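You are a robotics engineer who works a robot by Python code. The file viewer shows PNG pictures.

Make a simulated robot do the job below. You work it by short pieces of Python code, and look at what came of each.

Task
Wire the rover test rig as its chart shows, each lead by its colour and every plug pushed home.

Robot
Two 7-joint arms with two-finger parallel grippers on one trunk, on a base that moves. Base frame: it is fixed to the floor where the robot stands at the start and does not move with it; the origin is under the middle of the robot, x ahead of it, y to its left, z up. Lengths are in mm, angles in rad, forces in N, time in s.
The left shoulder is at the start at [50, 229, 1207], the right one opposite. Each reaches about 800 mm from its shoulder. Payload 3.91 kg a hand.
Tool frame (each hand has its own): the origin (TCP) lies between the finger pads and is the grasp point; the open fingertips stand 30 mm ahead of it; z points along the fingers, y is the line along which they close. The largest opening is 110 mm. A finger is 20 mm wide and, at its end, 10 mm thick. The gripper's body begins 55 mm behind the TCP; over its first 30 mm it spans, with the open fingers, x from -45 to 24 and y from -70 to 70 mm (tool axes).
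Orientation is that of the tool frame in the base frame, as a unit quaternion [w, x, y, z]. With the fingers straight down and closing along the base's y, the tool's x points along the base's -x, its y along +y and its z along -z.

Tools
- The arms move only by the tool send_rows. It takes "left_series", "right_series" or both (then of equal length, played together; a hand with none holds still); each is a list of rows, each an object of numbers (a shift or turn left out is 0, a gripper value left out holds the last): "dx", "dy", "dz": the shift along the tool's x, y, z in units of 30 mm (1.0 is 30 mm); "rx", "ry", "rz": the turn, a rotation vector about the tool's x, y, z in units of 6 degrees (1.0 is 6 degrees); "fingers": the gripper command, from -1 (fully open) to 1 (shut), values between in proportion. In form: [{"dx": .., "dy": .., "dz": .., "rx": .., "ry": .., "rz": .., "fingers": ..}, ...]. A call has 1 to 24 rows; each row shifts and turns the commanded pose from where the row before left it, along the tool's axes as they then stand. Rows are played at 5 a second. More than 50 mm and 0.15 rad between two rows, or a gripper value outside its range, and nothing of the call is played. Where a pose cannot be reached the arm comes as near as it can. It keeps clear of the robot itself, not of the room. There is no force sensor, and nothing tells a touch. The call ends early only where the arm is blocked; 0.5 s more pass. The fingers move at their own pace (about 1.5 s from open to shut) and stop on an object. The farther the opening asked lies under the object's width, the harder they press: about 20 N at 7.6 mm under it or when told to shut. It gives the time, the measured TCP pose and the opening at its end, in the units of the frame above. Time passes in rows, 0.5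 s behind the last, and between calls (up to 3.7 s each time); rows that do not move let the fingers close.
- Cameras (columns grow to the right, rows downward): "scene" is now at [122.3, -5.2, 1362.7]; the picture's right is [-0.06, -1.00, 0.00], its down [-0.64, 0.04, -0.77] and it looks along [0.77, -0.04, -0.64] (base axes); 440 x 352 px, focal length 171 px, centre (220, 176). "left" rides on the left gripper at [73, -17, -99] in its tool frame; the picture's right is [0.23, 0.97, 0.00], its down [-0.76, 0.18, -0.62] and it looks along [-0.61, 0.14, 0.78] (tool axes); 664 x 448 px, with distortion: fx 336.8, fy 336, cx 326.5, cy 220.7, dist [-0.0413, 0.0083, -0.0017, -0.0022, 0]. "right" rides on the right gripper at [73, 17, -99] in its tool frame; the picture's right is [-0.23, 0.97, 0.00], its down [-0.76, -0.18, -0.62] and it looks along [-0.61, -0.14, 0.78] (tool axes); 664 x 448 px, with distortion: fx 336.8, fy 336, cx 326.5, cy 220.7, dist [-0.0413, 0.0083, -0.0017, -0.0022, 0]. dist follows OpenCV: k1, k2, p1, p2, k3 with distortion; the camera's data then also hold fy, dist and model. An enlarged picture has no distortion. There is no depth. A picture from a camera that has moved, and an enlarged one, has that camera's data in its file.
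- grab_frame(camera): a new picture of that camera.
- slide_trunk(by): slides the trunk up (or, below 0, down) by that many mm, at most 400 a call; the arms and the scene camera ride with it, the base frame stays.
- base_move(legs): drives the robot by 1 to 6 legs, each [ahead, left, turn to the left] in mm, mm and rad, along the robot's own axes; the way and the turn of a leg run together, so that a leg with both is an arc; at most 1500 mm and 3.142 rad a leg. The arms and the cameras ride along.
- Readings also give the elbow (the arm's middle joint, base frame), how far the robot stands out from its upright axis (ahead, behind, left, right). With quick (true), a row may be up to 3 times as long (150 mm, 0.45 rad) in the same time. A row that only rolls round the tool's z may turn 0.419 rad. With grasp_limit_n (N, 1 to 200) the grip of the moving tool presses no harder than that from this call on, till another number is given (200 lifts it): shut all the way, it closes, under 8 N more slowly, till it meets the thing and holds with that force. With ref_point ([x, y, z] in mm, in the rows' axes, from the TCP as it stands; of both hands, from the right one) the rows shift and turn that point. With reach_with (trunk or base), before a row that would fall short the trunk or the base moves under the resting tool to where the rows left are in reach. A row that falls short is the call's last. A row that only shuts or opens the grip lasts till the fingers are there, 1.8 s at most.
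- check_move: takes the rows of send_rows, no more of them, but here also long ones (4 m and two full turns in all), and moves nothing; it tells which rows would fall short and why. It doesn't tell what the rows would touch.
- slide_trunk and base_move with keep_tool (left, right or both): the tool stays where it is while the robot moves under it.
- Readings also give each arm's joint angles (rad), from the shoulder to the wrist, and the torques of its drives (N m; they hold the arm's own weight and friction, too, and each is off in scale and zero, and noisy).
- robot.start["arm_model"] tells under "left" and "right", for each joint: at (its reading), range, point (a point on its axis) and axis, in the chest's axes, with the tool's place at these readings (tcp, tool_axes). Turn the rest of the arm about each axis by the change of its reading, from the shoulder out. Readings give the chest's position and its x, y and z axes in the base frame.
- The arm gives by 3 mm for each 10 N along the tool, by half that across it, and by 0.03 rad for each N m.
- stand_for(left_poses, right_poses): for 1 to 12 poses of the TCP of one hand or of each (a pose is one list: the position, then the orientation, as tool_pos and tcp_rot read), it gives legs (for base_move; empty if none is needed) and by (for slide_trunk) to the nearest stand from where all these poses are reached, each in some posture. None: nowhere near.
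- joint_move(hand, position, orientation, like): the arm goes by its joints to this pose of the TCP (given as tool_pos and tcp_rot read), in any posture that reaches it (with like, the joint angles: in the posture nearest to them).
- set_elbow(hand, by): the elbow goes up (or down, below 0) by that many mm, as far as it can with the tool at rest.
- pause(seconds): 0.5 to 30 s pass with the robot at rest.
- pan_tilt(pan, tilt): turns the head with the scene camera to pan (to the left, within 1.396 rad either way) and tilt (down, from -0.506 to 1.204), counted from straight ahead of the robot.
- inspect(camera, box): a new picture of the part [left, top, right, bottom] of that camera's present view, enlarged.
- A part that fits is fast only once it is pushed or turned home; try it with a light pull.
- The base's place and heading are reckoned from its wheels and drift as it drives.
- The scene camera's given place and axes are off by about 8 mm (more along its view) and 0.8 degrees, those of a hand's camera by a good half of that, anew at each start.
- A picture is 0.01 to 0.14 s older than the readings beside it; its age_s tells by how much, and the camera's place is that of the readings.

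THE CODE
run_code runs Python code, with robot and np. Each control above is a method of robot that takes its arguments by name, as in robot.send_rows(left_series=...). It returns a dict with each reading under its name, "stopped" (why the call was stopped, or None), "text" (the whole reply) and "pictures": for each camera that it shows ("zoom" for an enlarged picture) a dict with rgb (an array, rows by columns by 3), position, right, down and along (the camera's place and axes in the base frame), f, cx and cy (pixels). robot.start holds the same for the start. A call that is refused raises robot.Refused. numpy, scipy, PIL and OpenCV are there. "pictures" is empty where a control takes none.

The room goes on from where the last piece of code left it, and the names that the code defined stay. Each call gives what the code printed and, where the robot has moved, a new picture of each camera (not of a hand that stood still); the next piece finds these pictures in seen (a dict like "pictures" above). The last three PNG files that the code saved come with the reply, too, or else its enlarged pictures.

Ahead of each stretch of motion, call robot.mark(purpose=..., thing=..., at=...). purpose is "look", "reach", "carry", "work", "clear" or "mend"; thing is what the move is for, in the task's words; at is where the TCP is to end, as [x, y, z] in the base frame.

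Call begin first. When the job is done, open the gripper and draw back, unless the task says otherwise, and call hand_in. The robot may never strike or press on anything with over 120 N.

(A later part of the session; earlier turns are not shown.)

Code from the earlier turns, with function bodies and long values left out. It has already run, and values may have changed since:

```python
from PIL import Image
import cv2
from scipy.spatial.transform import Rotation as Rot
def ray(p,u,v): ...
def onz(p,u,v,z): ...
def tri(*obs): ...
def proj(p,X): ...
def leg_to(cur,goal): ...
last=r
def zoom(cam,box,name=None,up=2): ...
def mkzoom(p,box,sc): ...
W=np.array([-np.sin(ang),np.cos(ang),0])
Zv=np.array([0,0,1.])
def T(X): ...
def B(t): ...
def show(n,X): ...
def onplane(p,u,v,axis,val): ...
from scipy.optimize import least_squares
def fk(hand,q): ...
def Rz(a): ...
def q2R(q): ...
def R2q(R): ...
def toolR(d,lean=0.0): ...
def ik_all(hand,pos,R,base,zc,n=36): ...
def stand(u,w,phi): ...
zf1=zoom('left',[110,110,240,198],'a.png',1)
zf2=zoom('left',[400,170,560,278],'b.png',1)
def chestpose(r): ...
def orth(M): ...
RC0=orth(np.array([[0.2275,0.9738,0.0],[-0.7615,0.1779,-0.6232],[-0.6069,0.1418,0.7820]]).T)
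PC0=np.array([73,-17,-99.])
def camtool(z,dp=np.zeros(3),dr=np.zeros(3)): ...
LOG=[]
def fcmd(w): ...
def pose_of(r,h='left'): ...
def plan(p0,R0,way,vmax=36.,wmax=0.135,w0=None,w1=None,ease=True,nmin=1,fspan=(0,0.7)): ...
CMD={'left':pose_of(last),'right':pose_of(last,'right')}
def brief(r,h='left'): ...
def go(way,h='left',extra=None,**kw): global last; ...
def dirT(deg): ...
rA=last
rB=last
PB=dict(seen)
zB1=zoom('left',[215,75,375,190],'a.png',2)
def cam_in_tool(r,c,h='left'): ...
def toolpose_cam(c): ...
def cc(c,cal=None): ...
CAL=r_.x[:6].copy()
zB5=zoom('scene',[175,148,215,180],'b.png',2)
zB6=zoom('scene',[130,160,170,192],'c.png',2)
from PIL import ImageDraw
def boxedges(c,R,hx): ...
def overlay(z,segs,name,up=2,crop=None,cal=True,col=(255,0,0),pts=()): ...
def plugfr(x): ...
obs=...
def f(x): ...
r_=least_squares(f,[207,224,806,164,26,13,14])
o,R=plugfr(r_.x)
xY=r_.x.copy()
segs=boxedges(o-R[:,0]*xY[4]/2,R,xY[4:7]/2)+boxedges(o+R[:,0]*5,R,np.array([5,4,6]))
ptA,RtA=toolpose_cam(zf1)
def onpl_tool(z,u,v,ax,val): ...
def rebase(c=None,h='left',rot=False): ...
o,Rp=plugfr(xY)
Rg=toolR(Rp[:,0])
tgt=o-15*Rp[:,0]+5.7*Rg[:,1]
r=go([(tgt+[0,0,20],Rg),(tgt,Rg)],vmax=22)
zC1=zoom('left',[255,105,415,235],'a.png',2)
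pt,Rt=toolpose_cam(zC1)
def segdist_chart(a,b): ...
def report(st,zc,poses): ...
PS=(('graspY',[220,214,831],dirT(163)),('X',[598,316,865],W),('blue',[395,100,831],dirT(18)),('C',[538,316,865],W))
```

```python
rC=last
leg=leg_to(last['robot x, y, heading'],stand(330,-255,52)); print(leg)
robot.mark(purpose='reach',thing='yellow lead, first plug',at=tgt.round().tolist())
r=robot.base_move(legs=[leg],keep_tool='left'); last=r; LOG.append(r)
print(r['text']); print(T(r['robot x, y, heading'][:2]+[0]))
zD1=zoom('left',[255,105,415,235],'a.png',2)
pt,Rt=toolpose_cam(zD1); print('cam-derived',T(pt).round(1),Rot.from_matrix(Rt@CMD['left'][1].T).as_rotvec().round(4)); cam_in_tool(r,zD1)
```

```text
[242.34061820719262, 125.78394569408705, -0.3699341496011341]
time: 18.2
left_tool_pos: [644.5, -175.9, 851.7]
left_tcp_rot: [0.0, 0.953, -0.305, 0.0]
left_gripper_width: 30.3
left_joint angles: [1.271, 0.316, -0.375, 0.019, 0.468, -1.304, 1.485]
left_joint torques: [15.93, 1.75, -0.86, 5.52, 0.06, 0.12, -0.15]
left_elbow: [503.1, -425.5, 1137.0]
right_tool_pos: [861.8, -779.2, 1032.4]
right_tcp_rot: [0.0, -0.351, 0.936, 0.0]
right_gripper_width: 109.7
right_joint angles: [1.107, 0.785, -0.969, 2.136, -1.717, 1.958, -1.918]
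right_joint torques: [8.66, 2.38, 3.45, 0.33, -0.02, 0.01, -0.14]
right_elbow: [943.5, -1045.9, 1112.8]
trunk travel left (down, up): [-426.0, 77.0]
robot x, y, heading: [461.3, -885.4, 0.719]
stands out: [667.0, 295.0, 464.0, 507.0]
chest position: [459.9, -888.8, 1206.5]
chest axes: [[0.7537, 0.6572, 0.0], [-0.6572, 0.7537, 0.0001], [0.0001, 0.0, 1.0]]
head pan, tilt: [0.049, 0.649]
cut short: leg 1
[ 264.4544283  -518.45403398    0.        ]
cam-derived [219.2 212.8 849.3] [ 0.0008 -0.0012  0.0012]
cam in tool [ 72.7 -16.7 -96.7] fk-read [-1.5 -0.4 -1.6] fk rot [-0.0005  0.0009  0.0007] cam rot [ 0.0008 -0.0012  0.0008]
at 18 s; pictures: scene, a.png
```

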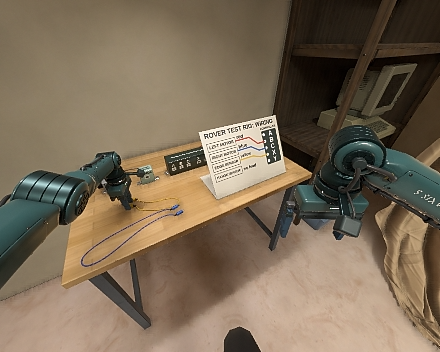

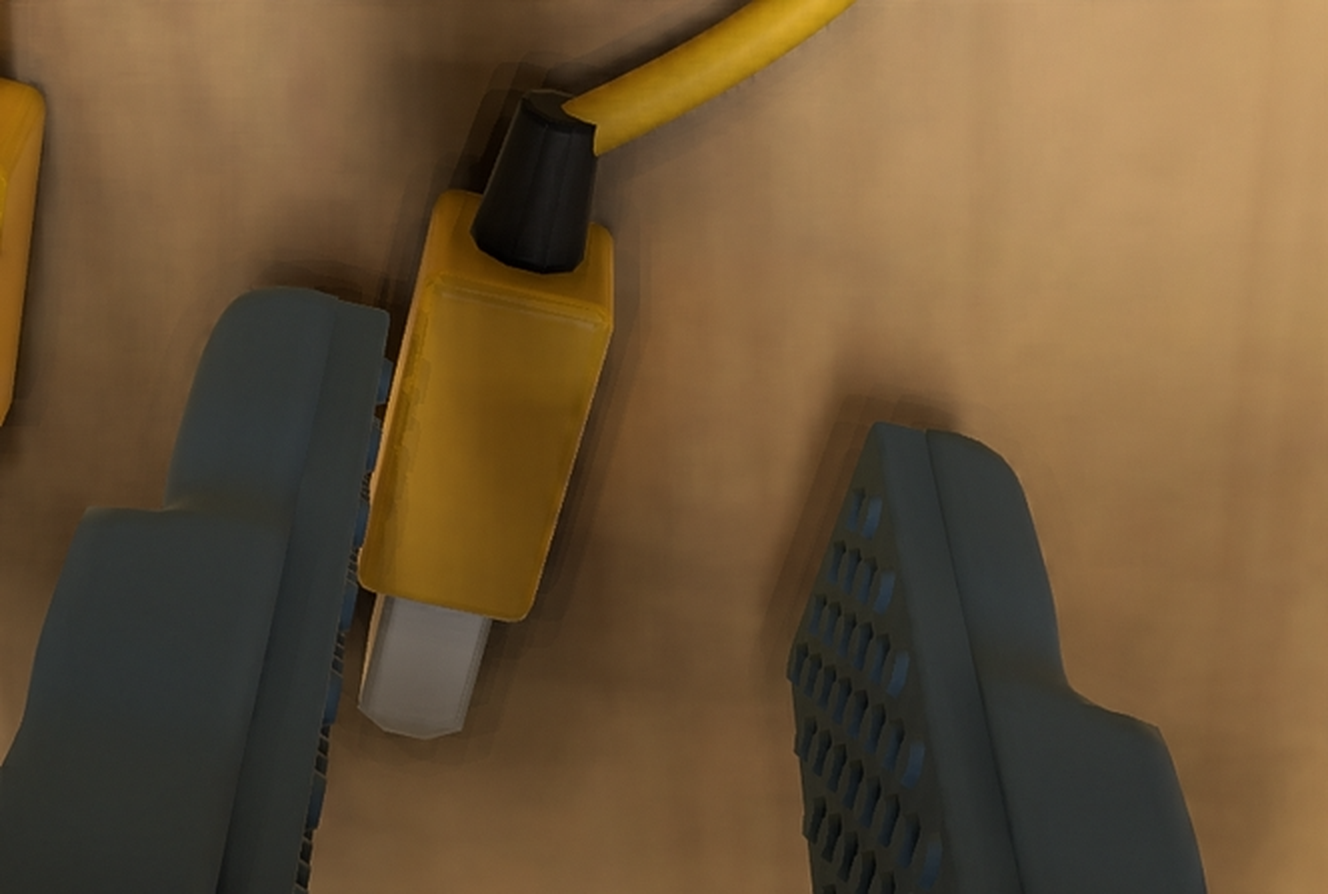

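```python
rD=last
CMD['left']=(np.array([644.6,-175.5,851.3]),CMD['left'][1])
p=CMD['left'][0]+[0,0,35]-6*W
robot.mark(purpose='mend',thing='yellow lead, first plug (arm at full stretch)',at=p.round().tolist())
r=go([(p,CMD['left'][1])],vmax=25)
if r['left_joint angles'][3]>0.3:
    robot.mark(purpose='reach',thing='yellow lead, first plug',at=tgt.round().tolist())
    r=robot.base_move(legs=[leg],keep_tool='left'); last=r; LOG.append(r)
    print(r['text']); print(T(r['robot x, y, heading'][:2]+[0]))
    zD1=zoom('left',[235,85,395,215],'a.png',2)
    pt,Rt=toolpose_cam(zD1); print('cam-derived',T(pt).round(1),Rot.from_matrix(Rt@CMD['left'][1].T).as_rotvec().round(4)); cam_in_tool(r,zD1)
```

```text
t 19.5 stopped None | tcp T [217.5 206.8 885.3] cmd [219.4 207.3 886.3] rot err [ 0.002 -0.001 -0.   ] w 30.3
  q [1.056, 0.426, -0.342, 0.581, 0.504, -1.607, 1.627] tq [15.5, 3.26, 0.73, 5.67, 0.08, 0.08, -0.1] elbow [ 122.  -76. 1080.] chest z 1205.9
time: 25.5
left_tool_pos: [643.5, -177.0, 886.9]
left_tcp_rot: [-0.001, 0.954, -0.299, -0.002]
left_gripper_width: 30.3
left_joint angles: [-0.569, 0.497, 0.707, 2.299, 0.787, -1.965, 2.059]
left_joint torques: [0.69, 6.35, 1.86, 4.75, 0.01, 0.1, -0.07]
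left_elbow: [397.8, -318.4, 972.9]
right_tool_pos: [1023.4, -693.0, 1033.2]
right_tcp_rot: [0.0, -0.177, 0.984, 0.0]
right_gripper_width: 109.7
right_joint angles: [1.105, 0.785, -0.969, 2.136, -1.719, 1.957, -1.918]
right_joint torques: [8.36, 1.58, 3.7, 0.33, 0.06, 0.05, -0.14]
right_elbow: [1006.4, -972.7, 1111.4]
trunk travel left (down, up): [-427.0, 76.0]
robot x, y, heading: [608.6, -653.7, 0.358]
stands out: [420.0, 295.0, 488.0, 507.0]
chest position: [610.0, -654.3, 1206.2]
chest axes: [[0.9375, 0.348, -0.0003], [-0.348, 0.9375, -0.0001], [0.0003, 0.0002, 1.0]]
head pan, tilt: [0.049, 0.649]
[ 332.94581556 -252.57603588    0.        ]
cam-derived [218.5 210.9 885.2] [0.0007 0.0045 0.0114]
cam in tool [ 72.8 -16.4 -97.3] fk-read [ 0.2  0.1 -1.8] fk rot [-0.0034 -0.0002 -0.0011] cam rot [-0.0024  0.0013 -0.001 ]
at 26 s; pictures: scene, right, left, a.png
```

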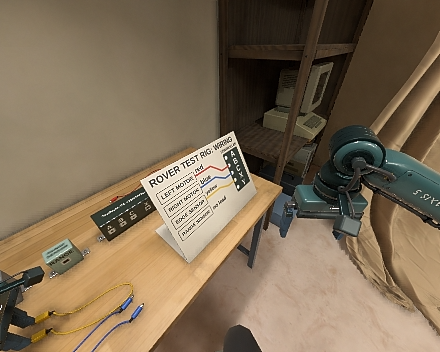

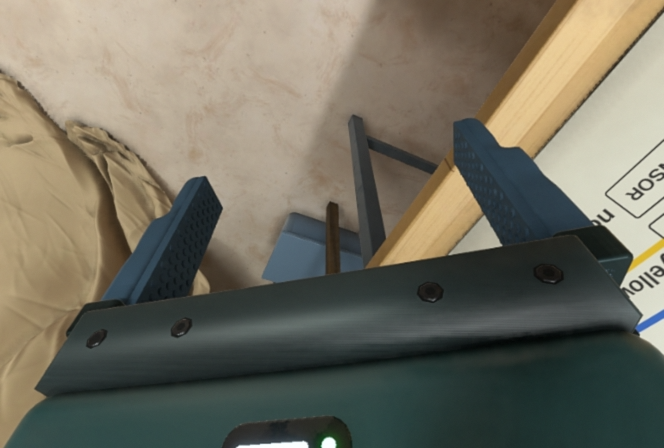

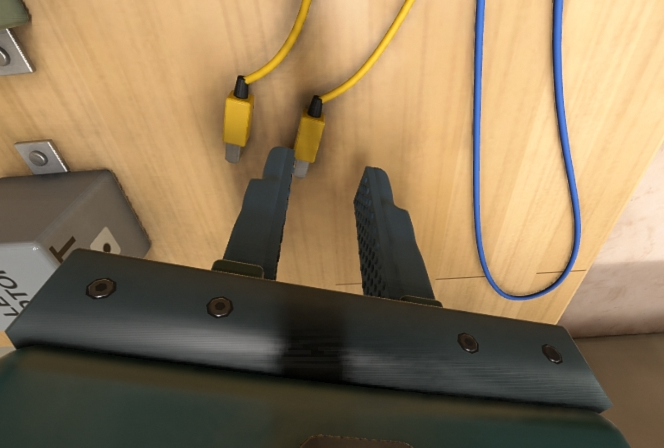

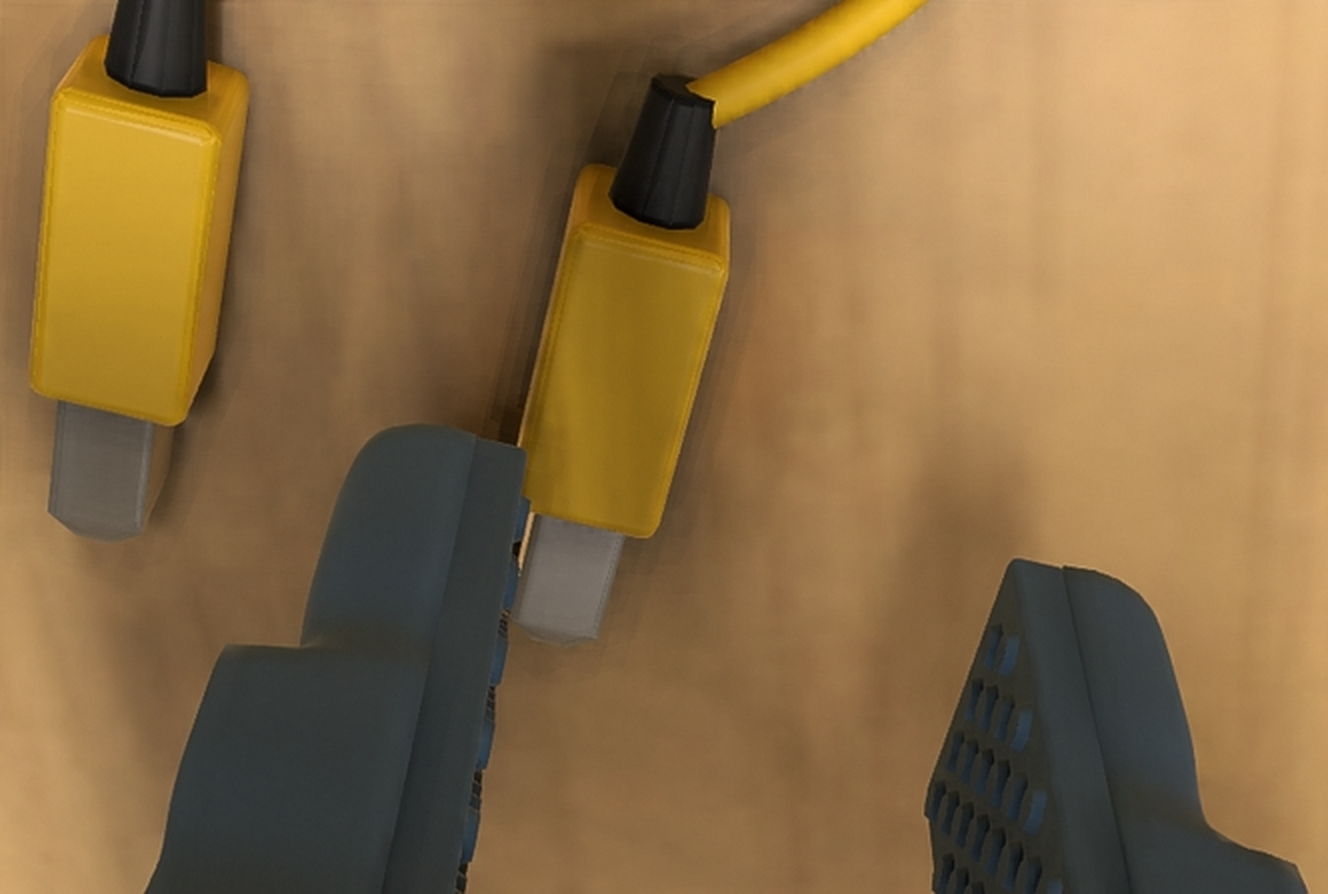

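```python
def est(r,c,h='left'):
    p1,R1=pose_of(r,h); p2,R2=toolpose_cam(c); cp,cR=chestpose(r); a,b,_=fk(h,r[h+'_joint angles']); p3=cR@a+cp; R3=cR@b
    return 0.38*p1+0.38*p2+0.24*p3, orth(R1+R2+R3)
def setcam(c,pose):
    p,R=pose; q=dict(c); q['position']=p+R@PC0; q['right'],q['down'],q['along']=(R@RC0).T; return q
def hz(box,name=None,up=2):
    z=zoom('left',box,name,up); return setcam(z,est(last,z))
def rebase(rot=False):
    z=robot.grab_frame(camera='left')['pictures']['left']; p,R=est(last,z); CMD['left']=(p,R if rot else CMD['left'][1]); return p,R
def fitplug(z,obs,x0,free=(0,1,3),up=2):
    x0=np.array(x0,float)
    def f(v):
        x=x0.copy(); x[list(free)]=v; o,R=plugfr(x)
        return np.concatenate([proj(cc(z),o+R@(np.array(k)*[x[4],x[5]/2,x[6]/2]))-np.array(uv)/up for k,uv in obs])
    r_=least_squares(f,x0[list(free)]); x=x0.copy(); x[list(free)]=r_.x; print(x.round(1),'res',r_.fun.round(1)); return x
def intool(X,pose): return pose[1].T@(X-pose[0])
KS=[(-1,1,1),(-1,-1,1),(-1,1,-1),(-1,-1,-1),(0,1,1),(0,-1,1)]
zB1e=setcam(zB1,est(rB,zB1)); zC1e=setcam(zC1,est(rC,zC1)); zD1e=setcam(zD1,est(last,zD1))
oB=list(zip(KS,[(904,406),(738,364),(902,341),(750,300),(818,699),(666,659)]))
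oC=list(zip(KS,[(625,311),(426,262),(625,228),(445,178),(536,620),(364,577)]))
oD=list(zip(KS,[(731,260),(565,219),(731,203),(579,160),(657,542)]))
for z,o_ in ((zB1e,oB),(zC1e,oC),(zD1e,oD)): fitplug(z,o_,xY,free=(0,1,2,3))
x1=fitplug(zD1e,oD,xY)
rebase(rot=True)
o,Rp=plugfr(x1); Rg=toolR(Rp[:,0])
tgt=o-15*Rp[:,0]+5.7*Rg[:,1]; tgt[2]=839.3
r=go([(tgt+[0,0,16],Rg),(tgt,Rg)],vmax=22)
zE1=hz([255,105,415,235],'a.png')
print(T(est(last,zE1)[0]).round(1))
```

```text
[207.5 224.6 807.1 162.3  25.3  12.7  14.4] res [-1.   2.1  0.4  1.1  0.6 -1.1 -0.4 -1.8  0.2 -0.8  0.2  0.2]
[206.8 224.7 807.2 161.8  25.3  12.7  14.4] res [-1.8  0.3  4.2  2.6 -1.9 -4.3  1.1 -0.5 -1.3 -0.7 -0.7  2.4]
[205.2 225.5 808.2 162.6  25.3  12.7  14.4] res [-1.4  1.9  2.   2.8 -0.6 -4.   0.6 -1.3 -0.6  0.3]
[204.2 225.7 805.8 162.7  25.3  12.7  14.4] res [-2.   1.9  2.6  3.1 -1.1 -3.6  1.1 -0.6 -0.6 -1.4]
t 26.7 stopped None | tcp T [217.8 214.2 838.7] cmd [216.8 215.7 839.3] rot err [0.003 0.003 0.001] w 30.3
  q [-0.661, 0.548, 0.592, 2.196, 0.763, -1.738, 2.086] tq [0.24, 5.87, 2.55, 4.96, 0.0, 0.17, -0.13] elbow [  9.  -0. 995.] chest z 1206.9
[217.9 214.7 838.5]
at 27 s; pictures: scene, left, a.png
```

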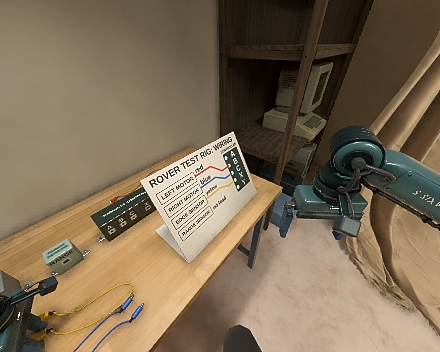

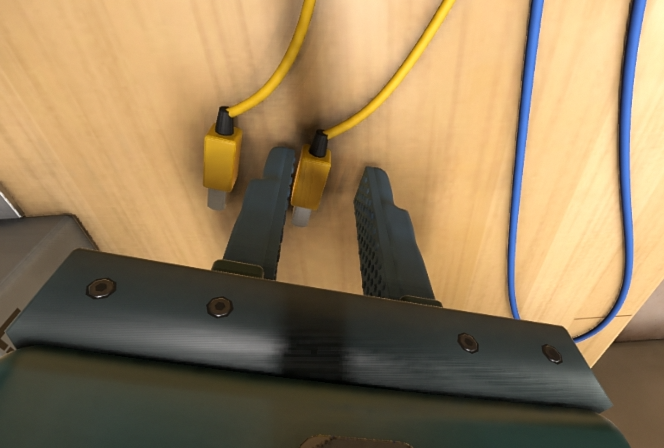

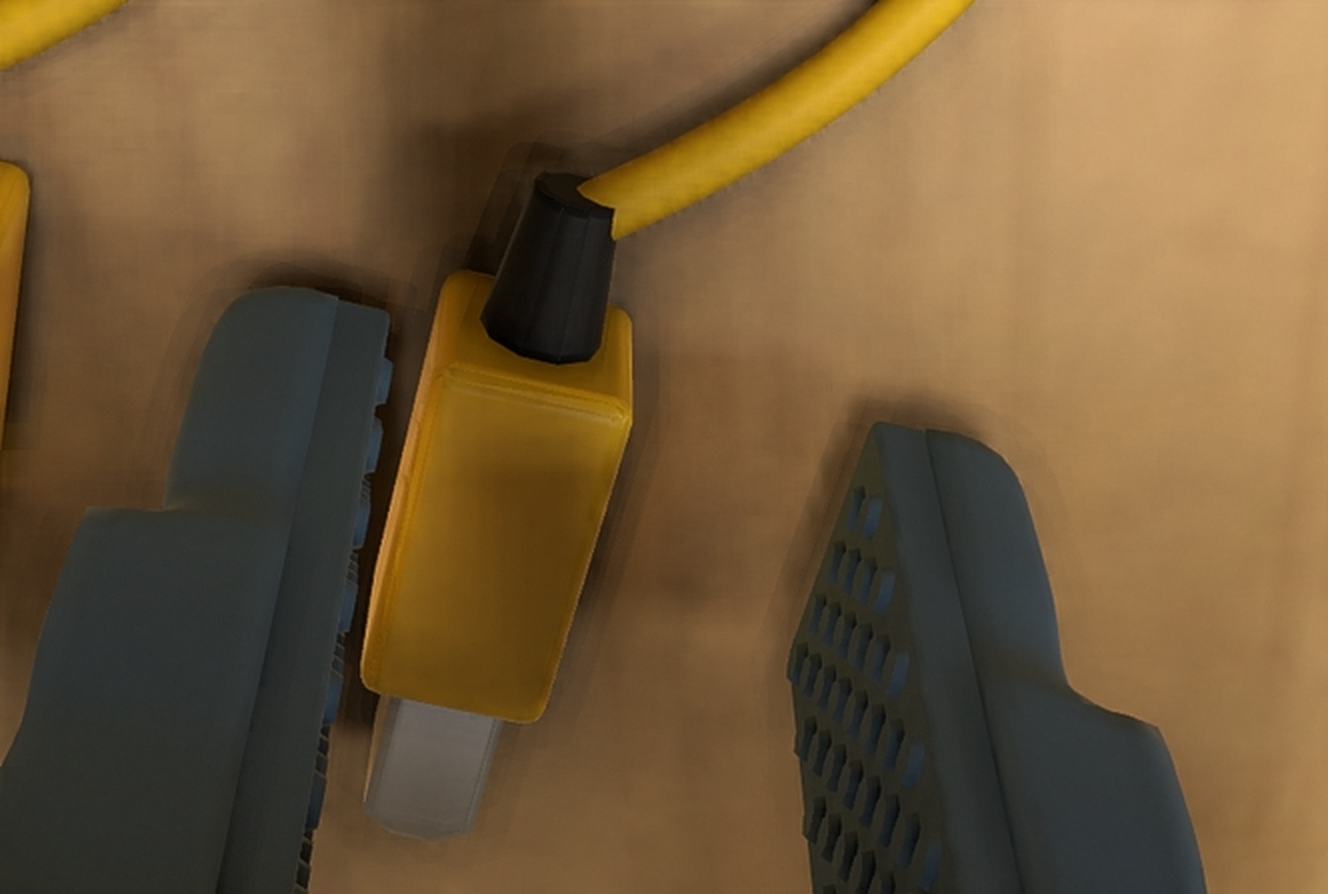

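```python
rE=last
oE=list(zip(KS,[(633,407),(426,358),(633,313),(444,264),(540,729),(358,685)]))
oA=[((0,-1,1),(547*2,353*2)),((0,1,1),(568*2,312*2)),((0,1,-1),(537*2,270*2)),((-1,1,-1),(427*2,270*2))]
zf2e=setcam(zf2,est(rA,zf2))
views=[(zf2e,oA,0),(zB1e,oB,0),(zC1e,oC,0),(zD1e,oD,1),(zE1,oE,1)]
def f(v):
    out=[]
    for i,(z,ob,g) in enumerate(views):
        x=np.r_[v[3*g:3*g+2],v[6],v[3*g+2],v[7:10]]; o,R=plugfr(x); o=o+v[10+3*i:13+3*i]
        out+= [(proj(cc(z),o+R@(np.array(k)*[x[4],x[5]/2,x[6]/2]))-np.array(uv)/2)/1.5 for k,uv in ob]
    return np.r_[np.concatenate(out),v[10:]/0.5]
r_=least_squares(f,np.r_[207,224,162,205,225,162,806,25.3,12.7,15,np.zeros(15)]); v=r_.x
print(v[:10].round(2),v[10:].round(1),np.abs(r_.fun).max())
x2=np.r_[v[3:5],v[6],v[5],v[7:10]]; o,Rp=plugfr(x2); o=o+v[-3:]
poseE=est(last,zE1); poseE=toolpose_cam(zE1)
print('front centre in tool',intool(o,poseE).round(2),'table z',x2[2]-x2[6]/2)
```

```text
[206.05 224.86 162.2  203.63 225.97 162.31 805.25  25.85  13.15  13.42] [ 0.4 -0.2 -0.2  0.2 -0.  -0.2 -0.6  0.2  0.3 -0.1  0.   0.1  0.1 -0.
 -0. ] 1.8330548220216656
front centre in tool [-16.97  -6.7   33.15] table z 798.5443124050173
at 27 s; pictures: none, as the robot has not moved
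```

```python
from scipy.spatial import ConvexHull
SPH=np.array([[np.cos(a)*np.cos(b),np.sin(a)*np.cos(b),np.sin(b)] for b in np.linspace(-np.pi/2,np.pi/2,9) for a in np.linspace(0,2*np.pi,16,endpoint=False)])
def projN(p,X):
    X=np.asarray(X,float)-p['position']; z=X@p['along']
    return np.column_stack([p['cx']+p['f']*(X@p['right'])/z,p['cy']+p['f']*(X@p['down'])/z])
def rbox(c,R,hx,rad):
    V=np.array([[a,b,d] for a in(-1,1) for b in(-1,1) for d in(-1,1)])*(np.array(hx)-rad)
    return c+(V[:,None,:]+rad*SPH[None]).reshape(-1,3)@R.T
def hulldist(P2,Q):
    E=ConvexHull(P2).equations; return (Q@E[:,:2].T+E[:,2]).max(1)
def crop(z,box,up,name):
    im=Image.fromarray(z['rgb']).crop(box); im=im.resize((im.width*up,im.height*up),Image.BICUBIC); im.save(name)
for z,pt in ((zE1,(250,280)),(zE1,(330,250)),(zE1,(210,230)),(zE1,(220,385)),(zf2,(490,290)),(zf2,(500,330)),(zf2,(500,370)),(zf2,(575,298))):
    print(z['rgb'][pt[1],pt[0]],cv2.cvtColor(z['rgb'],cv2.COLOR_RGB2HSV)[pt[1],pt[0]])
crop(zf2,(410,250,630,370),6,'a.png'); crop(zE1,(160,300,300,430),7,'b.png')
zE2=hz([180,130,270,225],None); crop(zE2,(100,0,560,447),2,'c.png')
```

```text
[99 65 17] [ 18 211  99]
[104  72  38] [ 15 162 104]
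[164 109  12] [ 19 236 164]
[98 89 79] [16 49 98]
[154 106  16] [ 20 228 154]
[245 195  44] [ 23 209 245]
[185 144  94] [ 16 125 185]
[151 117  73] [ 17 132 151]
at 27 s; pictures: a.png, b.png, c.png
```

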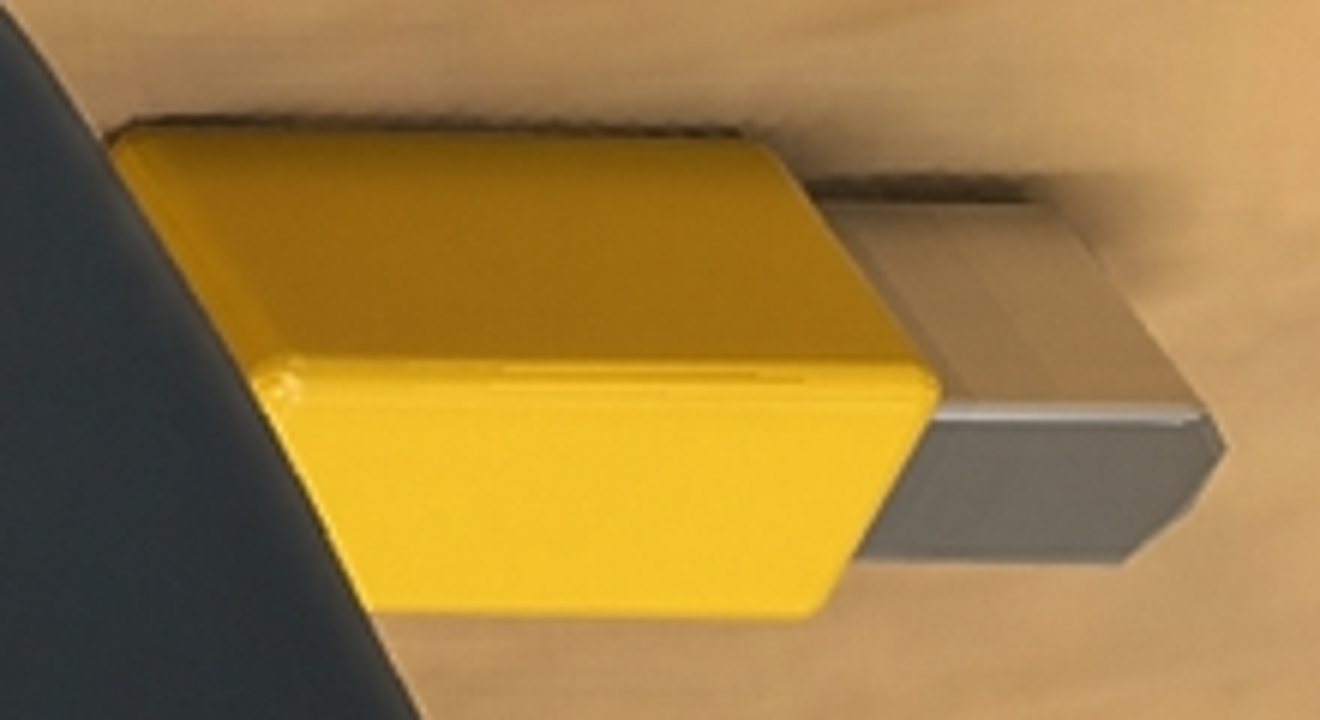

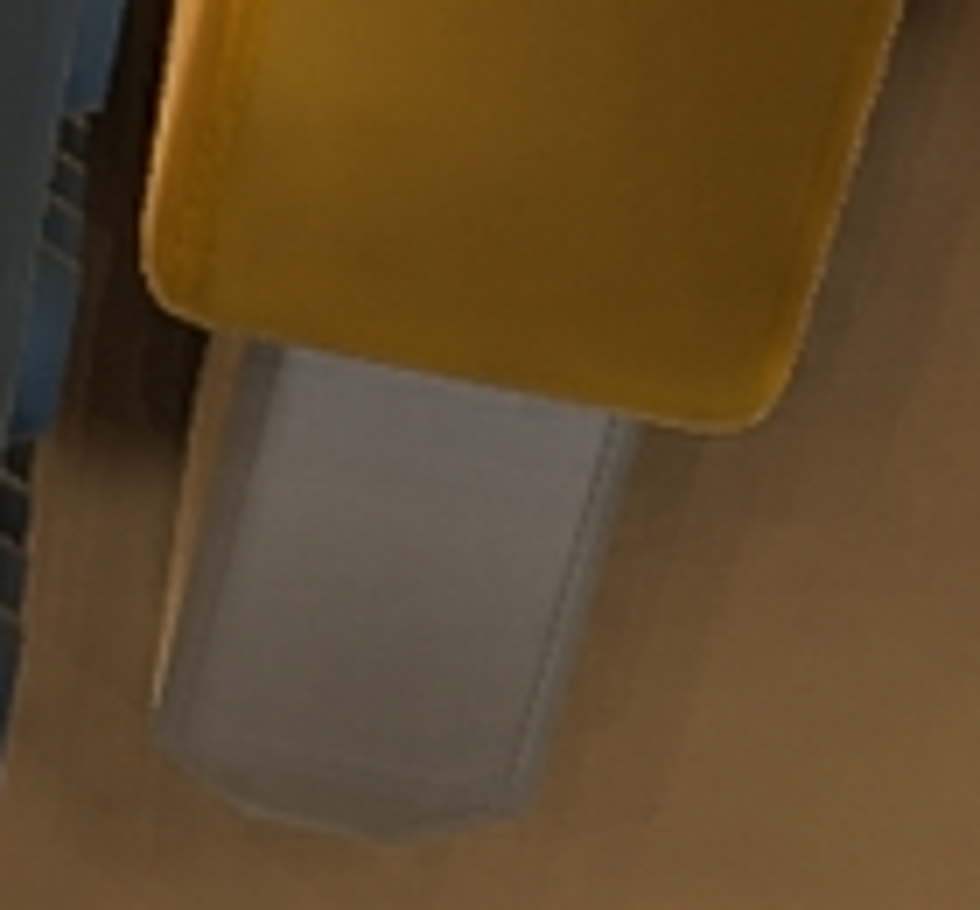

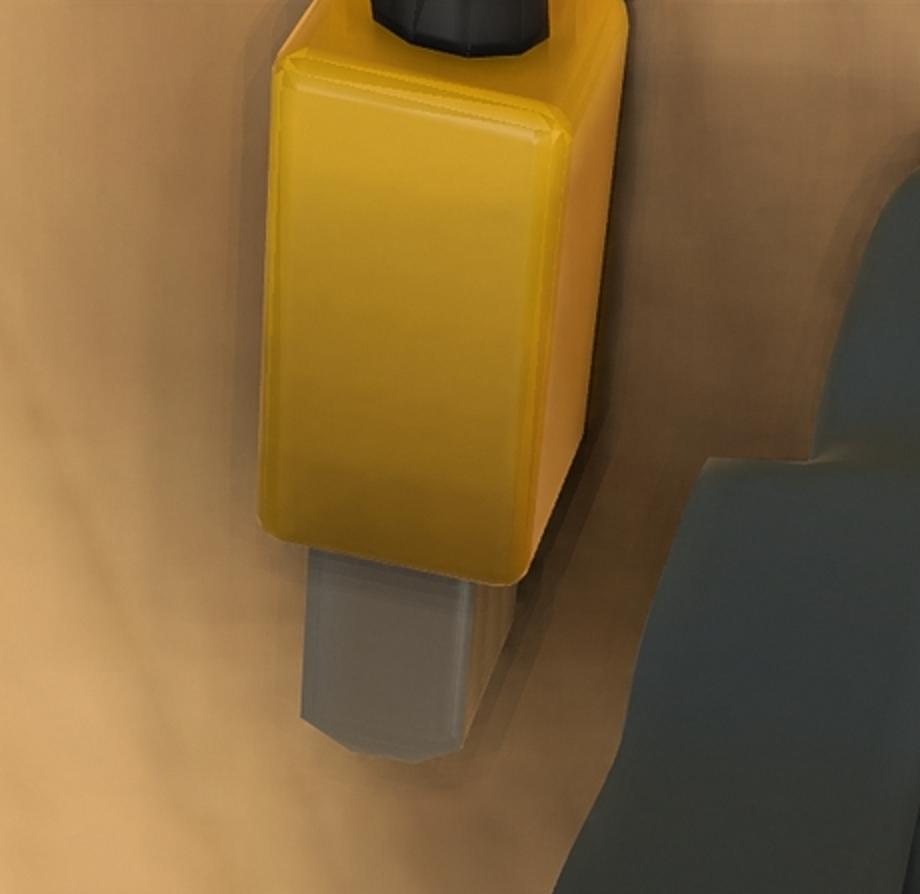

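```python
def edgepts(z,P2,feat,thr,step=4,reach=7,bad=None,inside_high=True):
    """search along the outline's normals for the crossing of feat image with thr"""
    from scipy.ndimage import map_coordinates
    H=ConvexHull(P2); V=P2[H.vertices]; V=np.vstack([V,V[:1]]); L=np.r_[0,np.cumsum(np.linalg.norm(np.diff(V,axis=0),axis=1))]
    out=[]; c=V.mean(0); ts=np.arange(-reach,reach+0.01,0.25)
    for s in np.arange(0,L[-1],step):
        i=np.searchsorted(L,s,side='right')-1; d=V[i+1]-V[i]; n=np.array([d[1],-d[0]])/np.linalg.norm(d)
        p=V[i]+d*(s-L[i])/(L[i+1]-L[i])
        if n@(p-c)<0: n=-n
        Q=p+ts[:,None]*n
        if Q.min()<1 or Q[:,0].max()>z['rgb'].shape[1]-2 or Q[:,1].max()>z['rgb'].shape[0]-2: continue
        val=map_coordinates(feat,[Q[:,1]-.5,Q[:,0]-.5],order=1)-thr
        if not(val[0]>0 and val[-1]<0): continue
        if bad is not None and map_coordinates(bad.astype(float),[Q[-1:,1]-.5,Q[-1:,0]-.5],order=0)[0]>0: continue
        k=np.where((val[:-1]>0)&(val[1:]<=0))[0][-1]; t=ts[k]+0.25*val[k]/(val[k]-val[k+1]); out.append(p+t*n)
    return np.array(out)
def yfeat(z):
    a=z['rgb'].astype(float); return (a[...,1]-a[...,2])/(a[...,1]+a[...,2]+1)
def darkmask(z):
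    a=z['rgb'].astype(float); return (a[...,0]<a[...,2]*1.15)&(a.max(2)<90)
def bodypts(x,rad=1.5,off=0):
    o,R=plugfr(x); return rbox(o+off-R[:,0]*x[4]/2,R,x[4:7]/2,rad)
def xs(v,g): return np.r_[v[3*g:3*g+2],v[6],v[3*g+2],v[7:10]]
EP=[edgepts(z,projN(cc(z),bodypts(xs(v,g),off=v[10+3*i:13+3*i])),yfeat(z),0.45,bad=darkmask(z)) for i,(z,ob,g) in enumerate(views)]
print([len(e) for e in EP])
def f(v):
    out=[hulldist(projN(cc(z),bodypts(xs(v,g),v[25],v[10+3*i:13+3*i])),EP[i])/1.0 for i,(z,ob,g) in enumerate(views)]
    return np.r_[np.concatenate(out),v[10:25]/0.5]
r_=least_squares(f,np.r_[v[:25],1.5],loss='soft_l1',diff_step=None,x_scale=1.0); v2=r_.x
print(v2[:10].round(2),v2[25].round(2),v2[10:25].round(1),np.median(np.abs(r_.fun)))
x2=xs(v2,1); o,Rp=plugfr(x2); o=o+v2[22:25]
print('front centre in tool',intool(o,poseE).round(2),'table z',x2[2]-x2[6]/2, (poseE[1].T@Rp[:,0]).round(3))
def drawhull(z,Xs,name,ep=None,up=2,cal=True):
    im=Image.fromarray(z['rgb']); im=im.resize((im.width*up,im.height*up),Image.LANCZOS); d=ImageDraw.Draw(im)
    for X in Xs:
        P2=projN(cc(z) if cal else z,X); V=P2[ConvexHull(P2).vertices]*up; d.line([tuple(p) for p in np.vstack([V,V[:1]])],fill=(255,0,0))
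    if ep is not None:
        for p in ep*up: d.ellipse([p[0]-1,p[1]-1,p[0]+1,p[1]+1],fill=(0,255,0))
    im.save(name)
def shellpts(o,R,hw,hh,L=12,tp=2):
    return o+np.array([[a,b*(hw-k),d*(hh-k)] for a,k in((0,0),(L-tp,0),(L,tp)) for b in(-1,1) for d in(-1,1)])@R.T
drawhull(zE1,[bodypts(x2,v2[25],v2[22:25]),shellpts(o,Rp,4,6,13)],'a.png',EP[4])
oa,Ra=plugfr(xs(v2,0)); drawhull(zf2e,[bodypts(xs(v2,0),v2[25],v2[10:13]),shellpts(oa+v2[10:13],Ra,4,6,13)],'b.png',EP[0])
```

```text
[67, 106, 98, 97, 112]
[206.66 224.82 161.5  204.48 226.01 161.29 806.78  25.94  13.1   15.03] 1.63 [-0.1 -0.1 -1.1  0.9  0.   0.6 -0.4  0.1  0.1 -0.6  0.3 -1.2  0.6 -0.3
  0.7] 0.48653105059901236
front centre in tool [-15.56  -7.08  30.93] table z 799.2597814021002 [-1.    -0.024  0.003]
at 27 s; pictures: a.png, b.png
```

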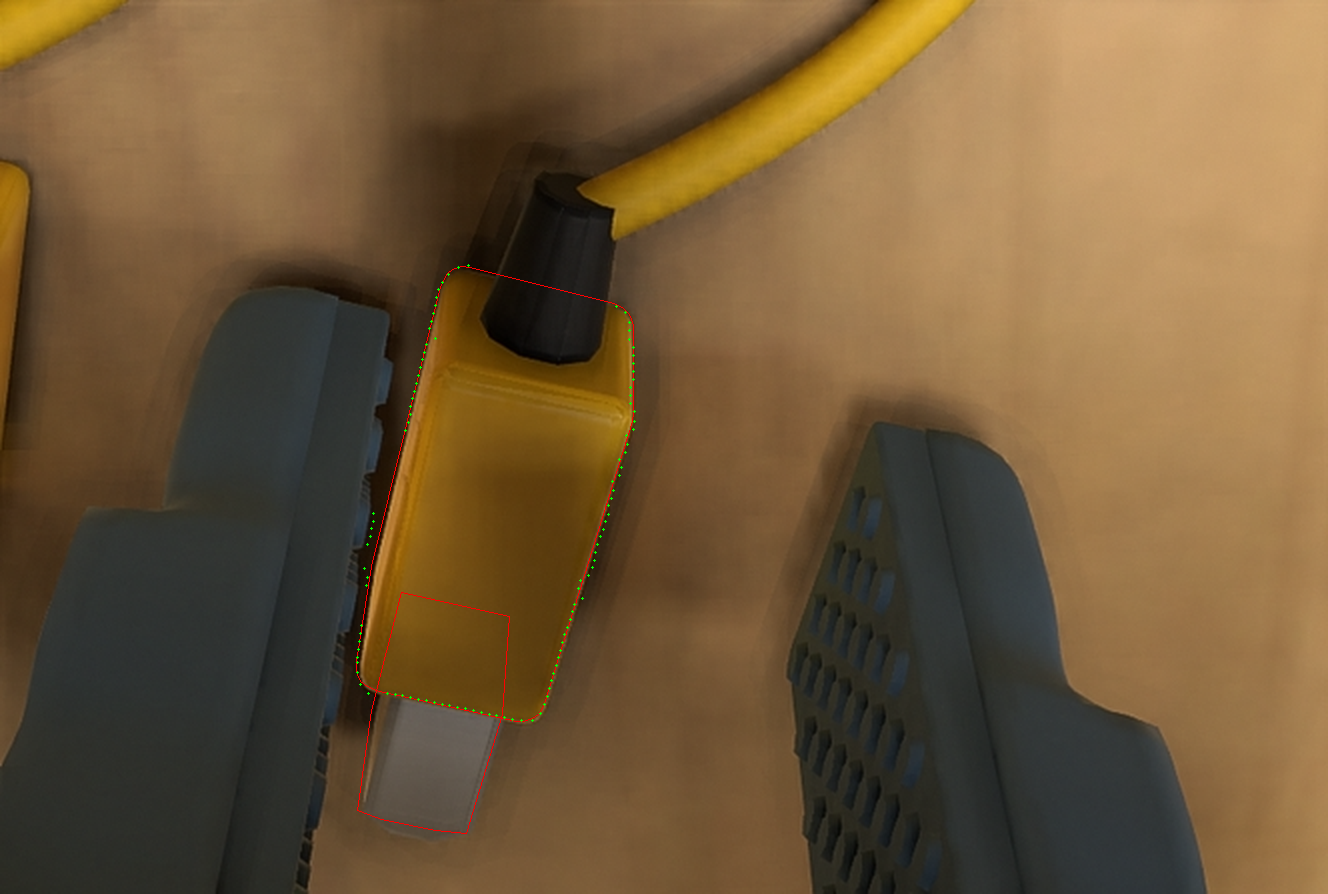

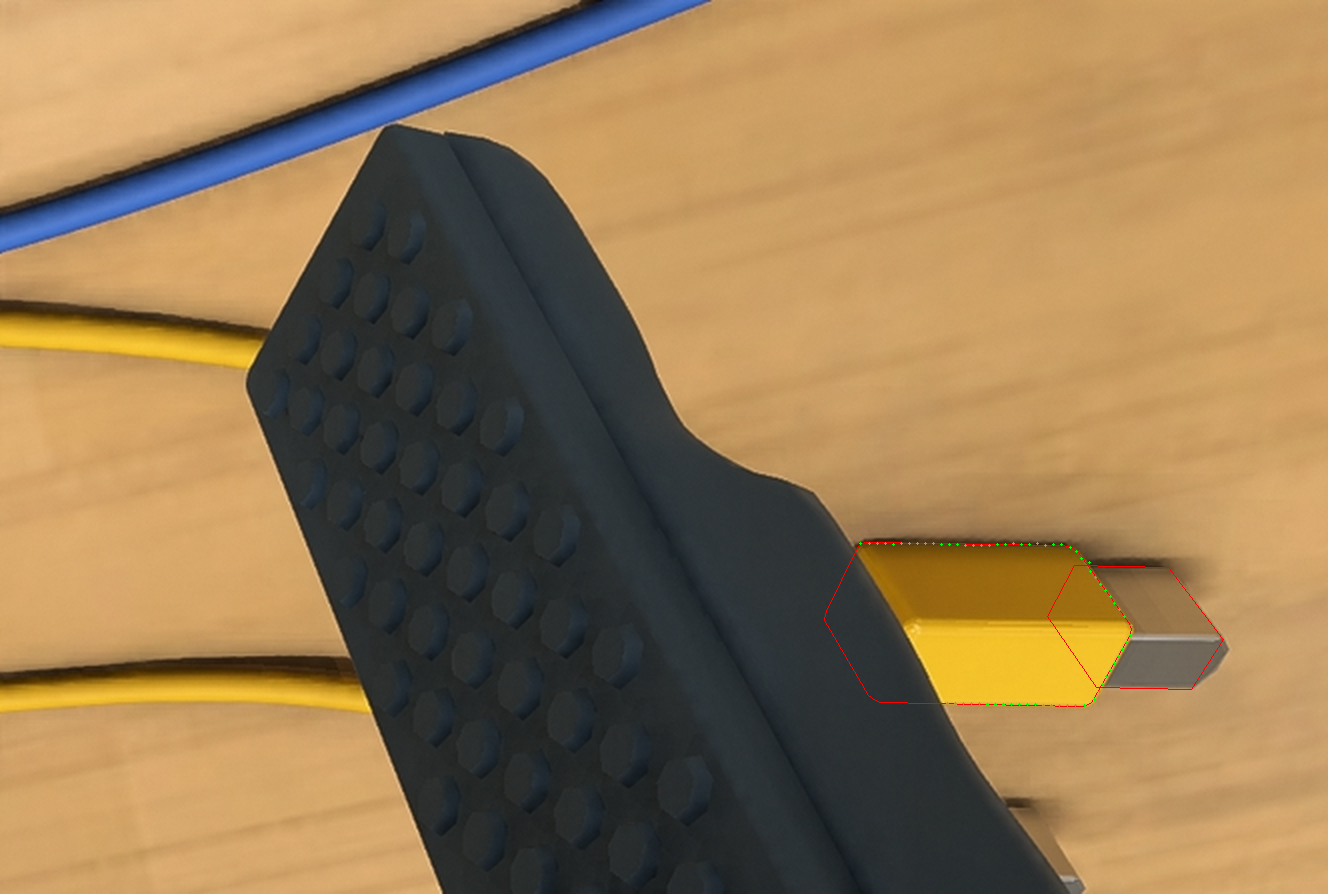

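```python
def rel_rows(pts,h='left',fing=None,**send):
    """pts: tool-frame offsets (mm) from the present commanded pose, one a row"""
    global last
    p,R=CMD[h]; rows=[]; prev=np.zeros(3)
    for i,q in enumerate(pts):
        d=(np.array(q,float)-prev)/30; prev=np.array(q,float); row=dict(dx=float(d[0]),dy=float(d[1]),dz=float(d[2]))
        if fing is not None and fing[i] is not None: row['fingers']=fing[i]
        rows.append(row)
    r=robot.send_rows(**{h+'_series':rows},**send); CMD[h]=(p+R@prev,R); last=r; LOG.append(r); brief(r,h)
    if r['stopped']: print(r['text'])
    return r
def tip_path(gap,h0,s=11.5,sgn=1):
    pts=[(0,sgn*gap,-(s-h0))]
    for th in np.radians([10,20,30,42,55]):
        pts.append((0,sgn*(gap+13*(1-np.cos(th))+s*np.sin(th)),-(s*np.cos(th)+13*np.sin(th)-h0+0.7*min(1,th/0.5))))
    return pts
pts=tip_path(1.6,9.0); print(np.round(pts,1))
robot.mark(purpose='work',thing='yellow plug: roll it onto its flat side',at=(CMD['left'][0]+CMD['left'][1]@pts[-1]).round().tolist())
r=rel_rows(pts)
zF1=hz([235,105,395,235],'a.png')
```

```text
[[ 0.   1.6 -2.5]
 [ 0.   3.8 -4.8]
 [ 0.   6.3 -6.7]
 [ 0.   9.1 -8.2]
 [ 0.  12.6 -8.9]
 [ 0.  16.6 -8.9]]
t 28.2 stopped None | tcp T [211.9 199.6 848.2] cmd [211.9 199.9 848.2] rot err [0.004 0.001 0.001] w 30.3
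  q [-0.716, 0.527, 0.627, 2.26, 0.777, -1.749, 2.096] tq [-0.24, 5.56, 2.45, 5.14, -0.03, 0.16, -0.04] elbow [   3.  -10. 1000.] chest z 1206.7
at 28 s; pictures: scene, left, a.png
```

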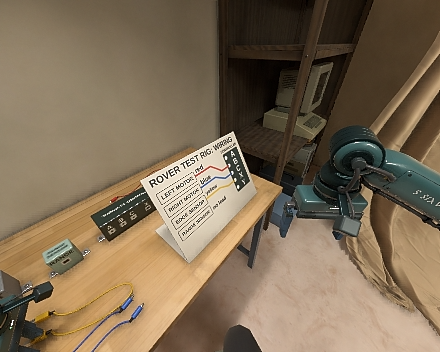

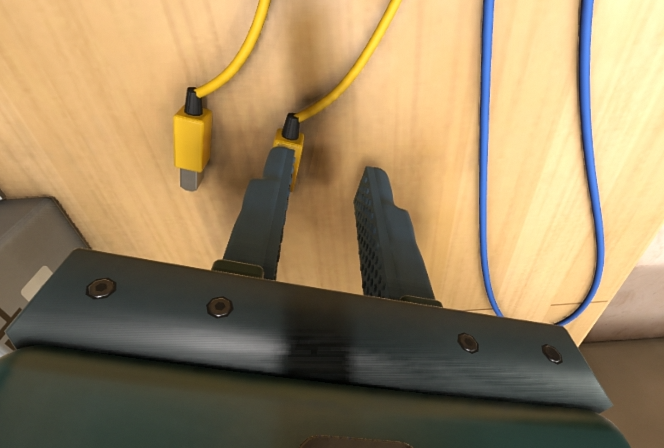

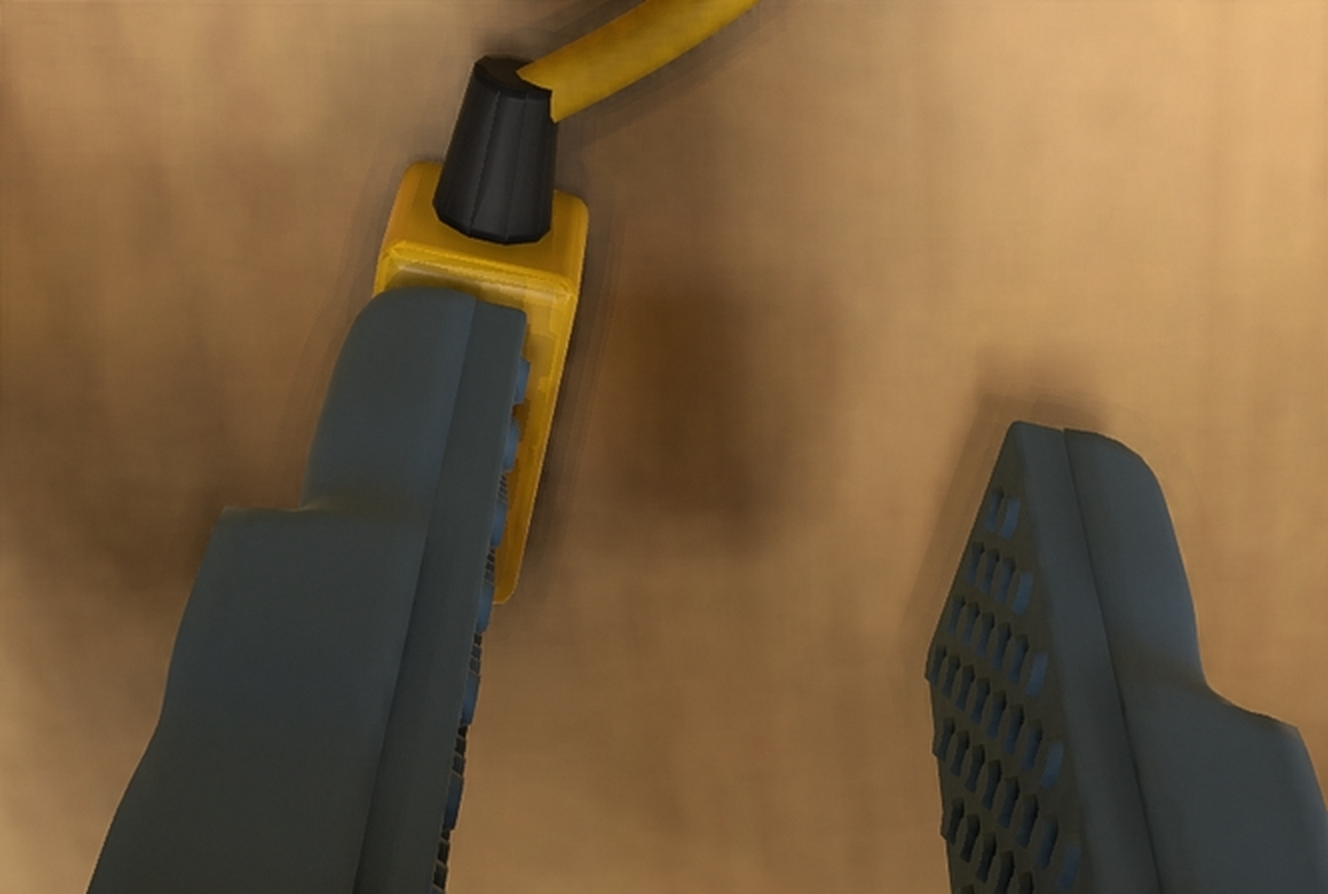

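```python
rF=last; poseF=toolpose_cam(zF1)
ZT=799.6
obF=[((-1,1,1),(580,283)),((-1,-1,1),(379,235)),((-1,1,-1),(590,200)),((-1,-1,-1),(408,156)),((0,1,1),(511,608))]
for Wd,H in ((13,15),(15,13)):
    x=fitplug(zF1,obF,[203,220,ZT+H/2,162,26,Wd,H])
    ep=edgepts(zF1,projN(cc(zF1),bodypts(x)),yfeat(zF1),0.45,bad=darkmask(zF1),reach=10)
    def f(v): 
        y=x.copy(); y[[0,1,3]]=v; return hulldist(projN(cc(zF1),bodypts(y)),ep)
    r_=least_squares(f,x[[0,1,3]],loss='soft_l1'); x[[0,1,3]]=r_.x; print(Wd,H,x.round(1),len(ep),np.abs(r_.fun).mean(),intool(B(x[:3]),poseF).round(1))
    drawhull(zF1,[bodypts(x)],'a.png' if Wd==13 else 'b.png',ep,up=1)
zoom('scene',[20,295,70,335],'c.png',2);
```

```text
[202.8 223.3 807.1 162.8  26.   13.   15. ] res [ 0.1  2.4 -0.7  3.8  1.9 -5.2 -0.7 -4.6 -0.6  4.1]
13 15 [202.7 223.4 807.1 162.2  26.   13.   15. ] 75 0.6452581108147613 [-15.5 -19.4  40.5]
[202.5 224.3 806.1 161.2  26.   15.   13. ] res [ 7.2  3.  -7.  -1.8  7.6  2.1 -8.5 -3.4  1.   1.3]
15 13 [202.3 224.6 806.1 161.8  26.   15.   13. ] 77 3.2461912624513825 [-16.2 -20.4  41.5]
at 28 s; pictures: a.png, b.png, c.png
```

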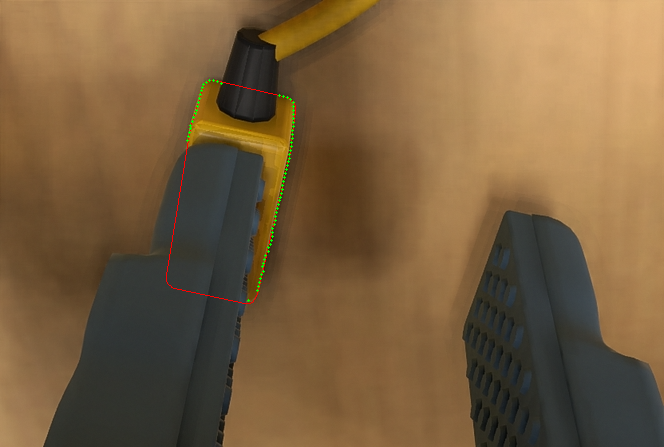

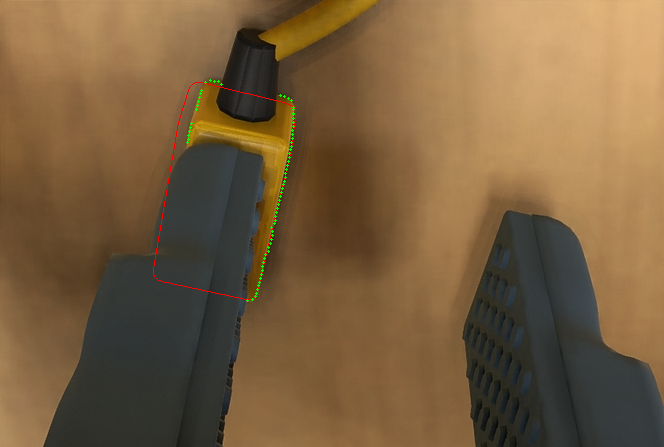

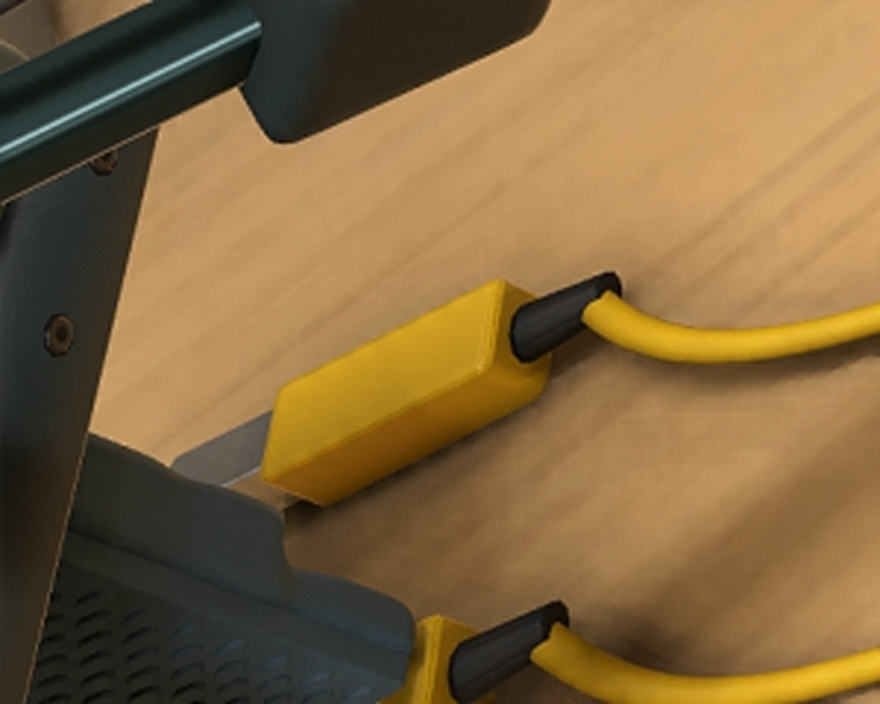

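```python
def fit_body(z,x,free=(0,1,3),reach=10,it=2,name=None):
    x=np.array(x,float); free=list(free)
    for k in range(it):
        ep=edgepts(z,projN(cc(z),bodypts(x)),yfeat(z),0.45,bad=darkmask(z),reach=reach if k==0 else 6)
        def f(v): 
            y=x.copy(); y[free]=v; return hulldist(projN(cc(z),bodypts(y)),ep)
        r_=least_squares(f,x[free],loss='soft_l1'); x[free]=r_.x
    pose=toolpose_cam(z); print('plug',x.round(1),'n',len(ep),'res %.2f'%np.abs(r_.fun).mean(),'in tool',intool(B(x[:3]),pose).round(2),(pose[1].T@dirT(x[3])).round(3))
    if name: drawhull(z,[bodypts(x)],name,ep)
    return x
robot.mark(purpose='mend',thing='yellow plug: roll it onto its flat side',at=(CMD['left'][0]+CMD['left'][1]@[0,-18,10]).round().tolist())
r=rel_rows([(0,-5,0.3),(0,-8.2,1.2)])
zG1=hz([235,105,395,235])
xG=fit_body(zG1,[202.7,223.4,807.1,162.2,26,13,15],reach=16,name='a.png')
fit_body(zG1,xG,free=(0,1,2,3));
```

```text
t 29.0 stopped None | tcp T [214.4 207.  846.6] cmd [214.3 207.8 847. ] rot err [ 0.003  0.003 -0.001] w 30.3
  q [-0.691, 0.545, 0.618, 2.234, 0.78, -1.752, 2.094] tq [-0.02, 6.17, 2.51, 4.88, 0.05, 0.17, -0.11] elbow [  4.  -5. 996.] chest z 1206.7
plug [202.7 223.  807.1 162.   26.   13.   15. ] n 86 res 1.23 in tool [-15.58 -11.42  39.58] [-1.    -0.011  0.005]
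plug [202.4 223.  806.6 161.9  26.   13.   15. ] n 87 res 1.17 in tool [-15.87 -11.41  40.09] [-1.    -0.012  0.005]
at 29 s; pictures: scene, left, a.png
```

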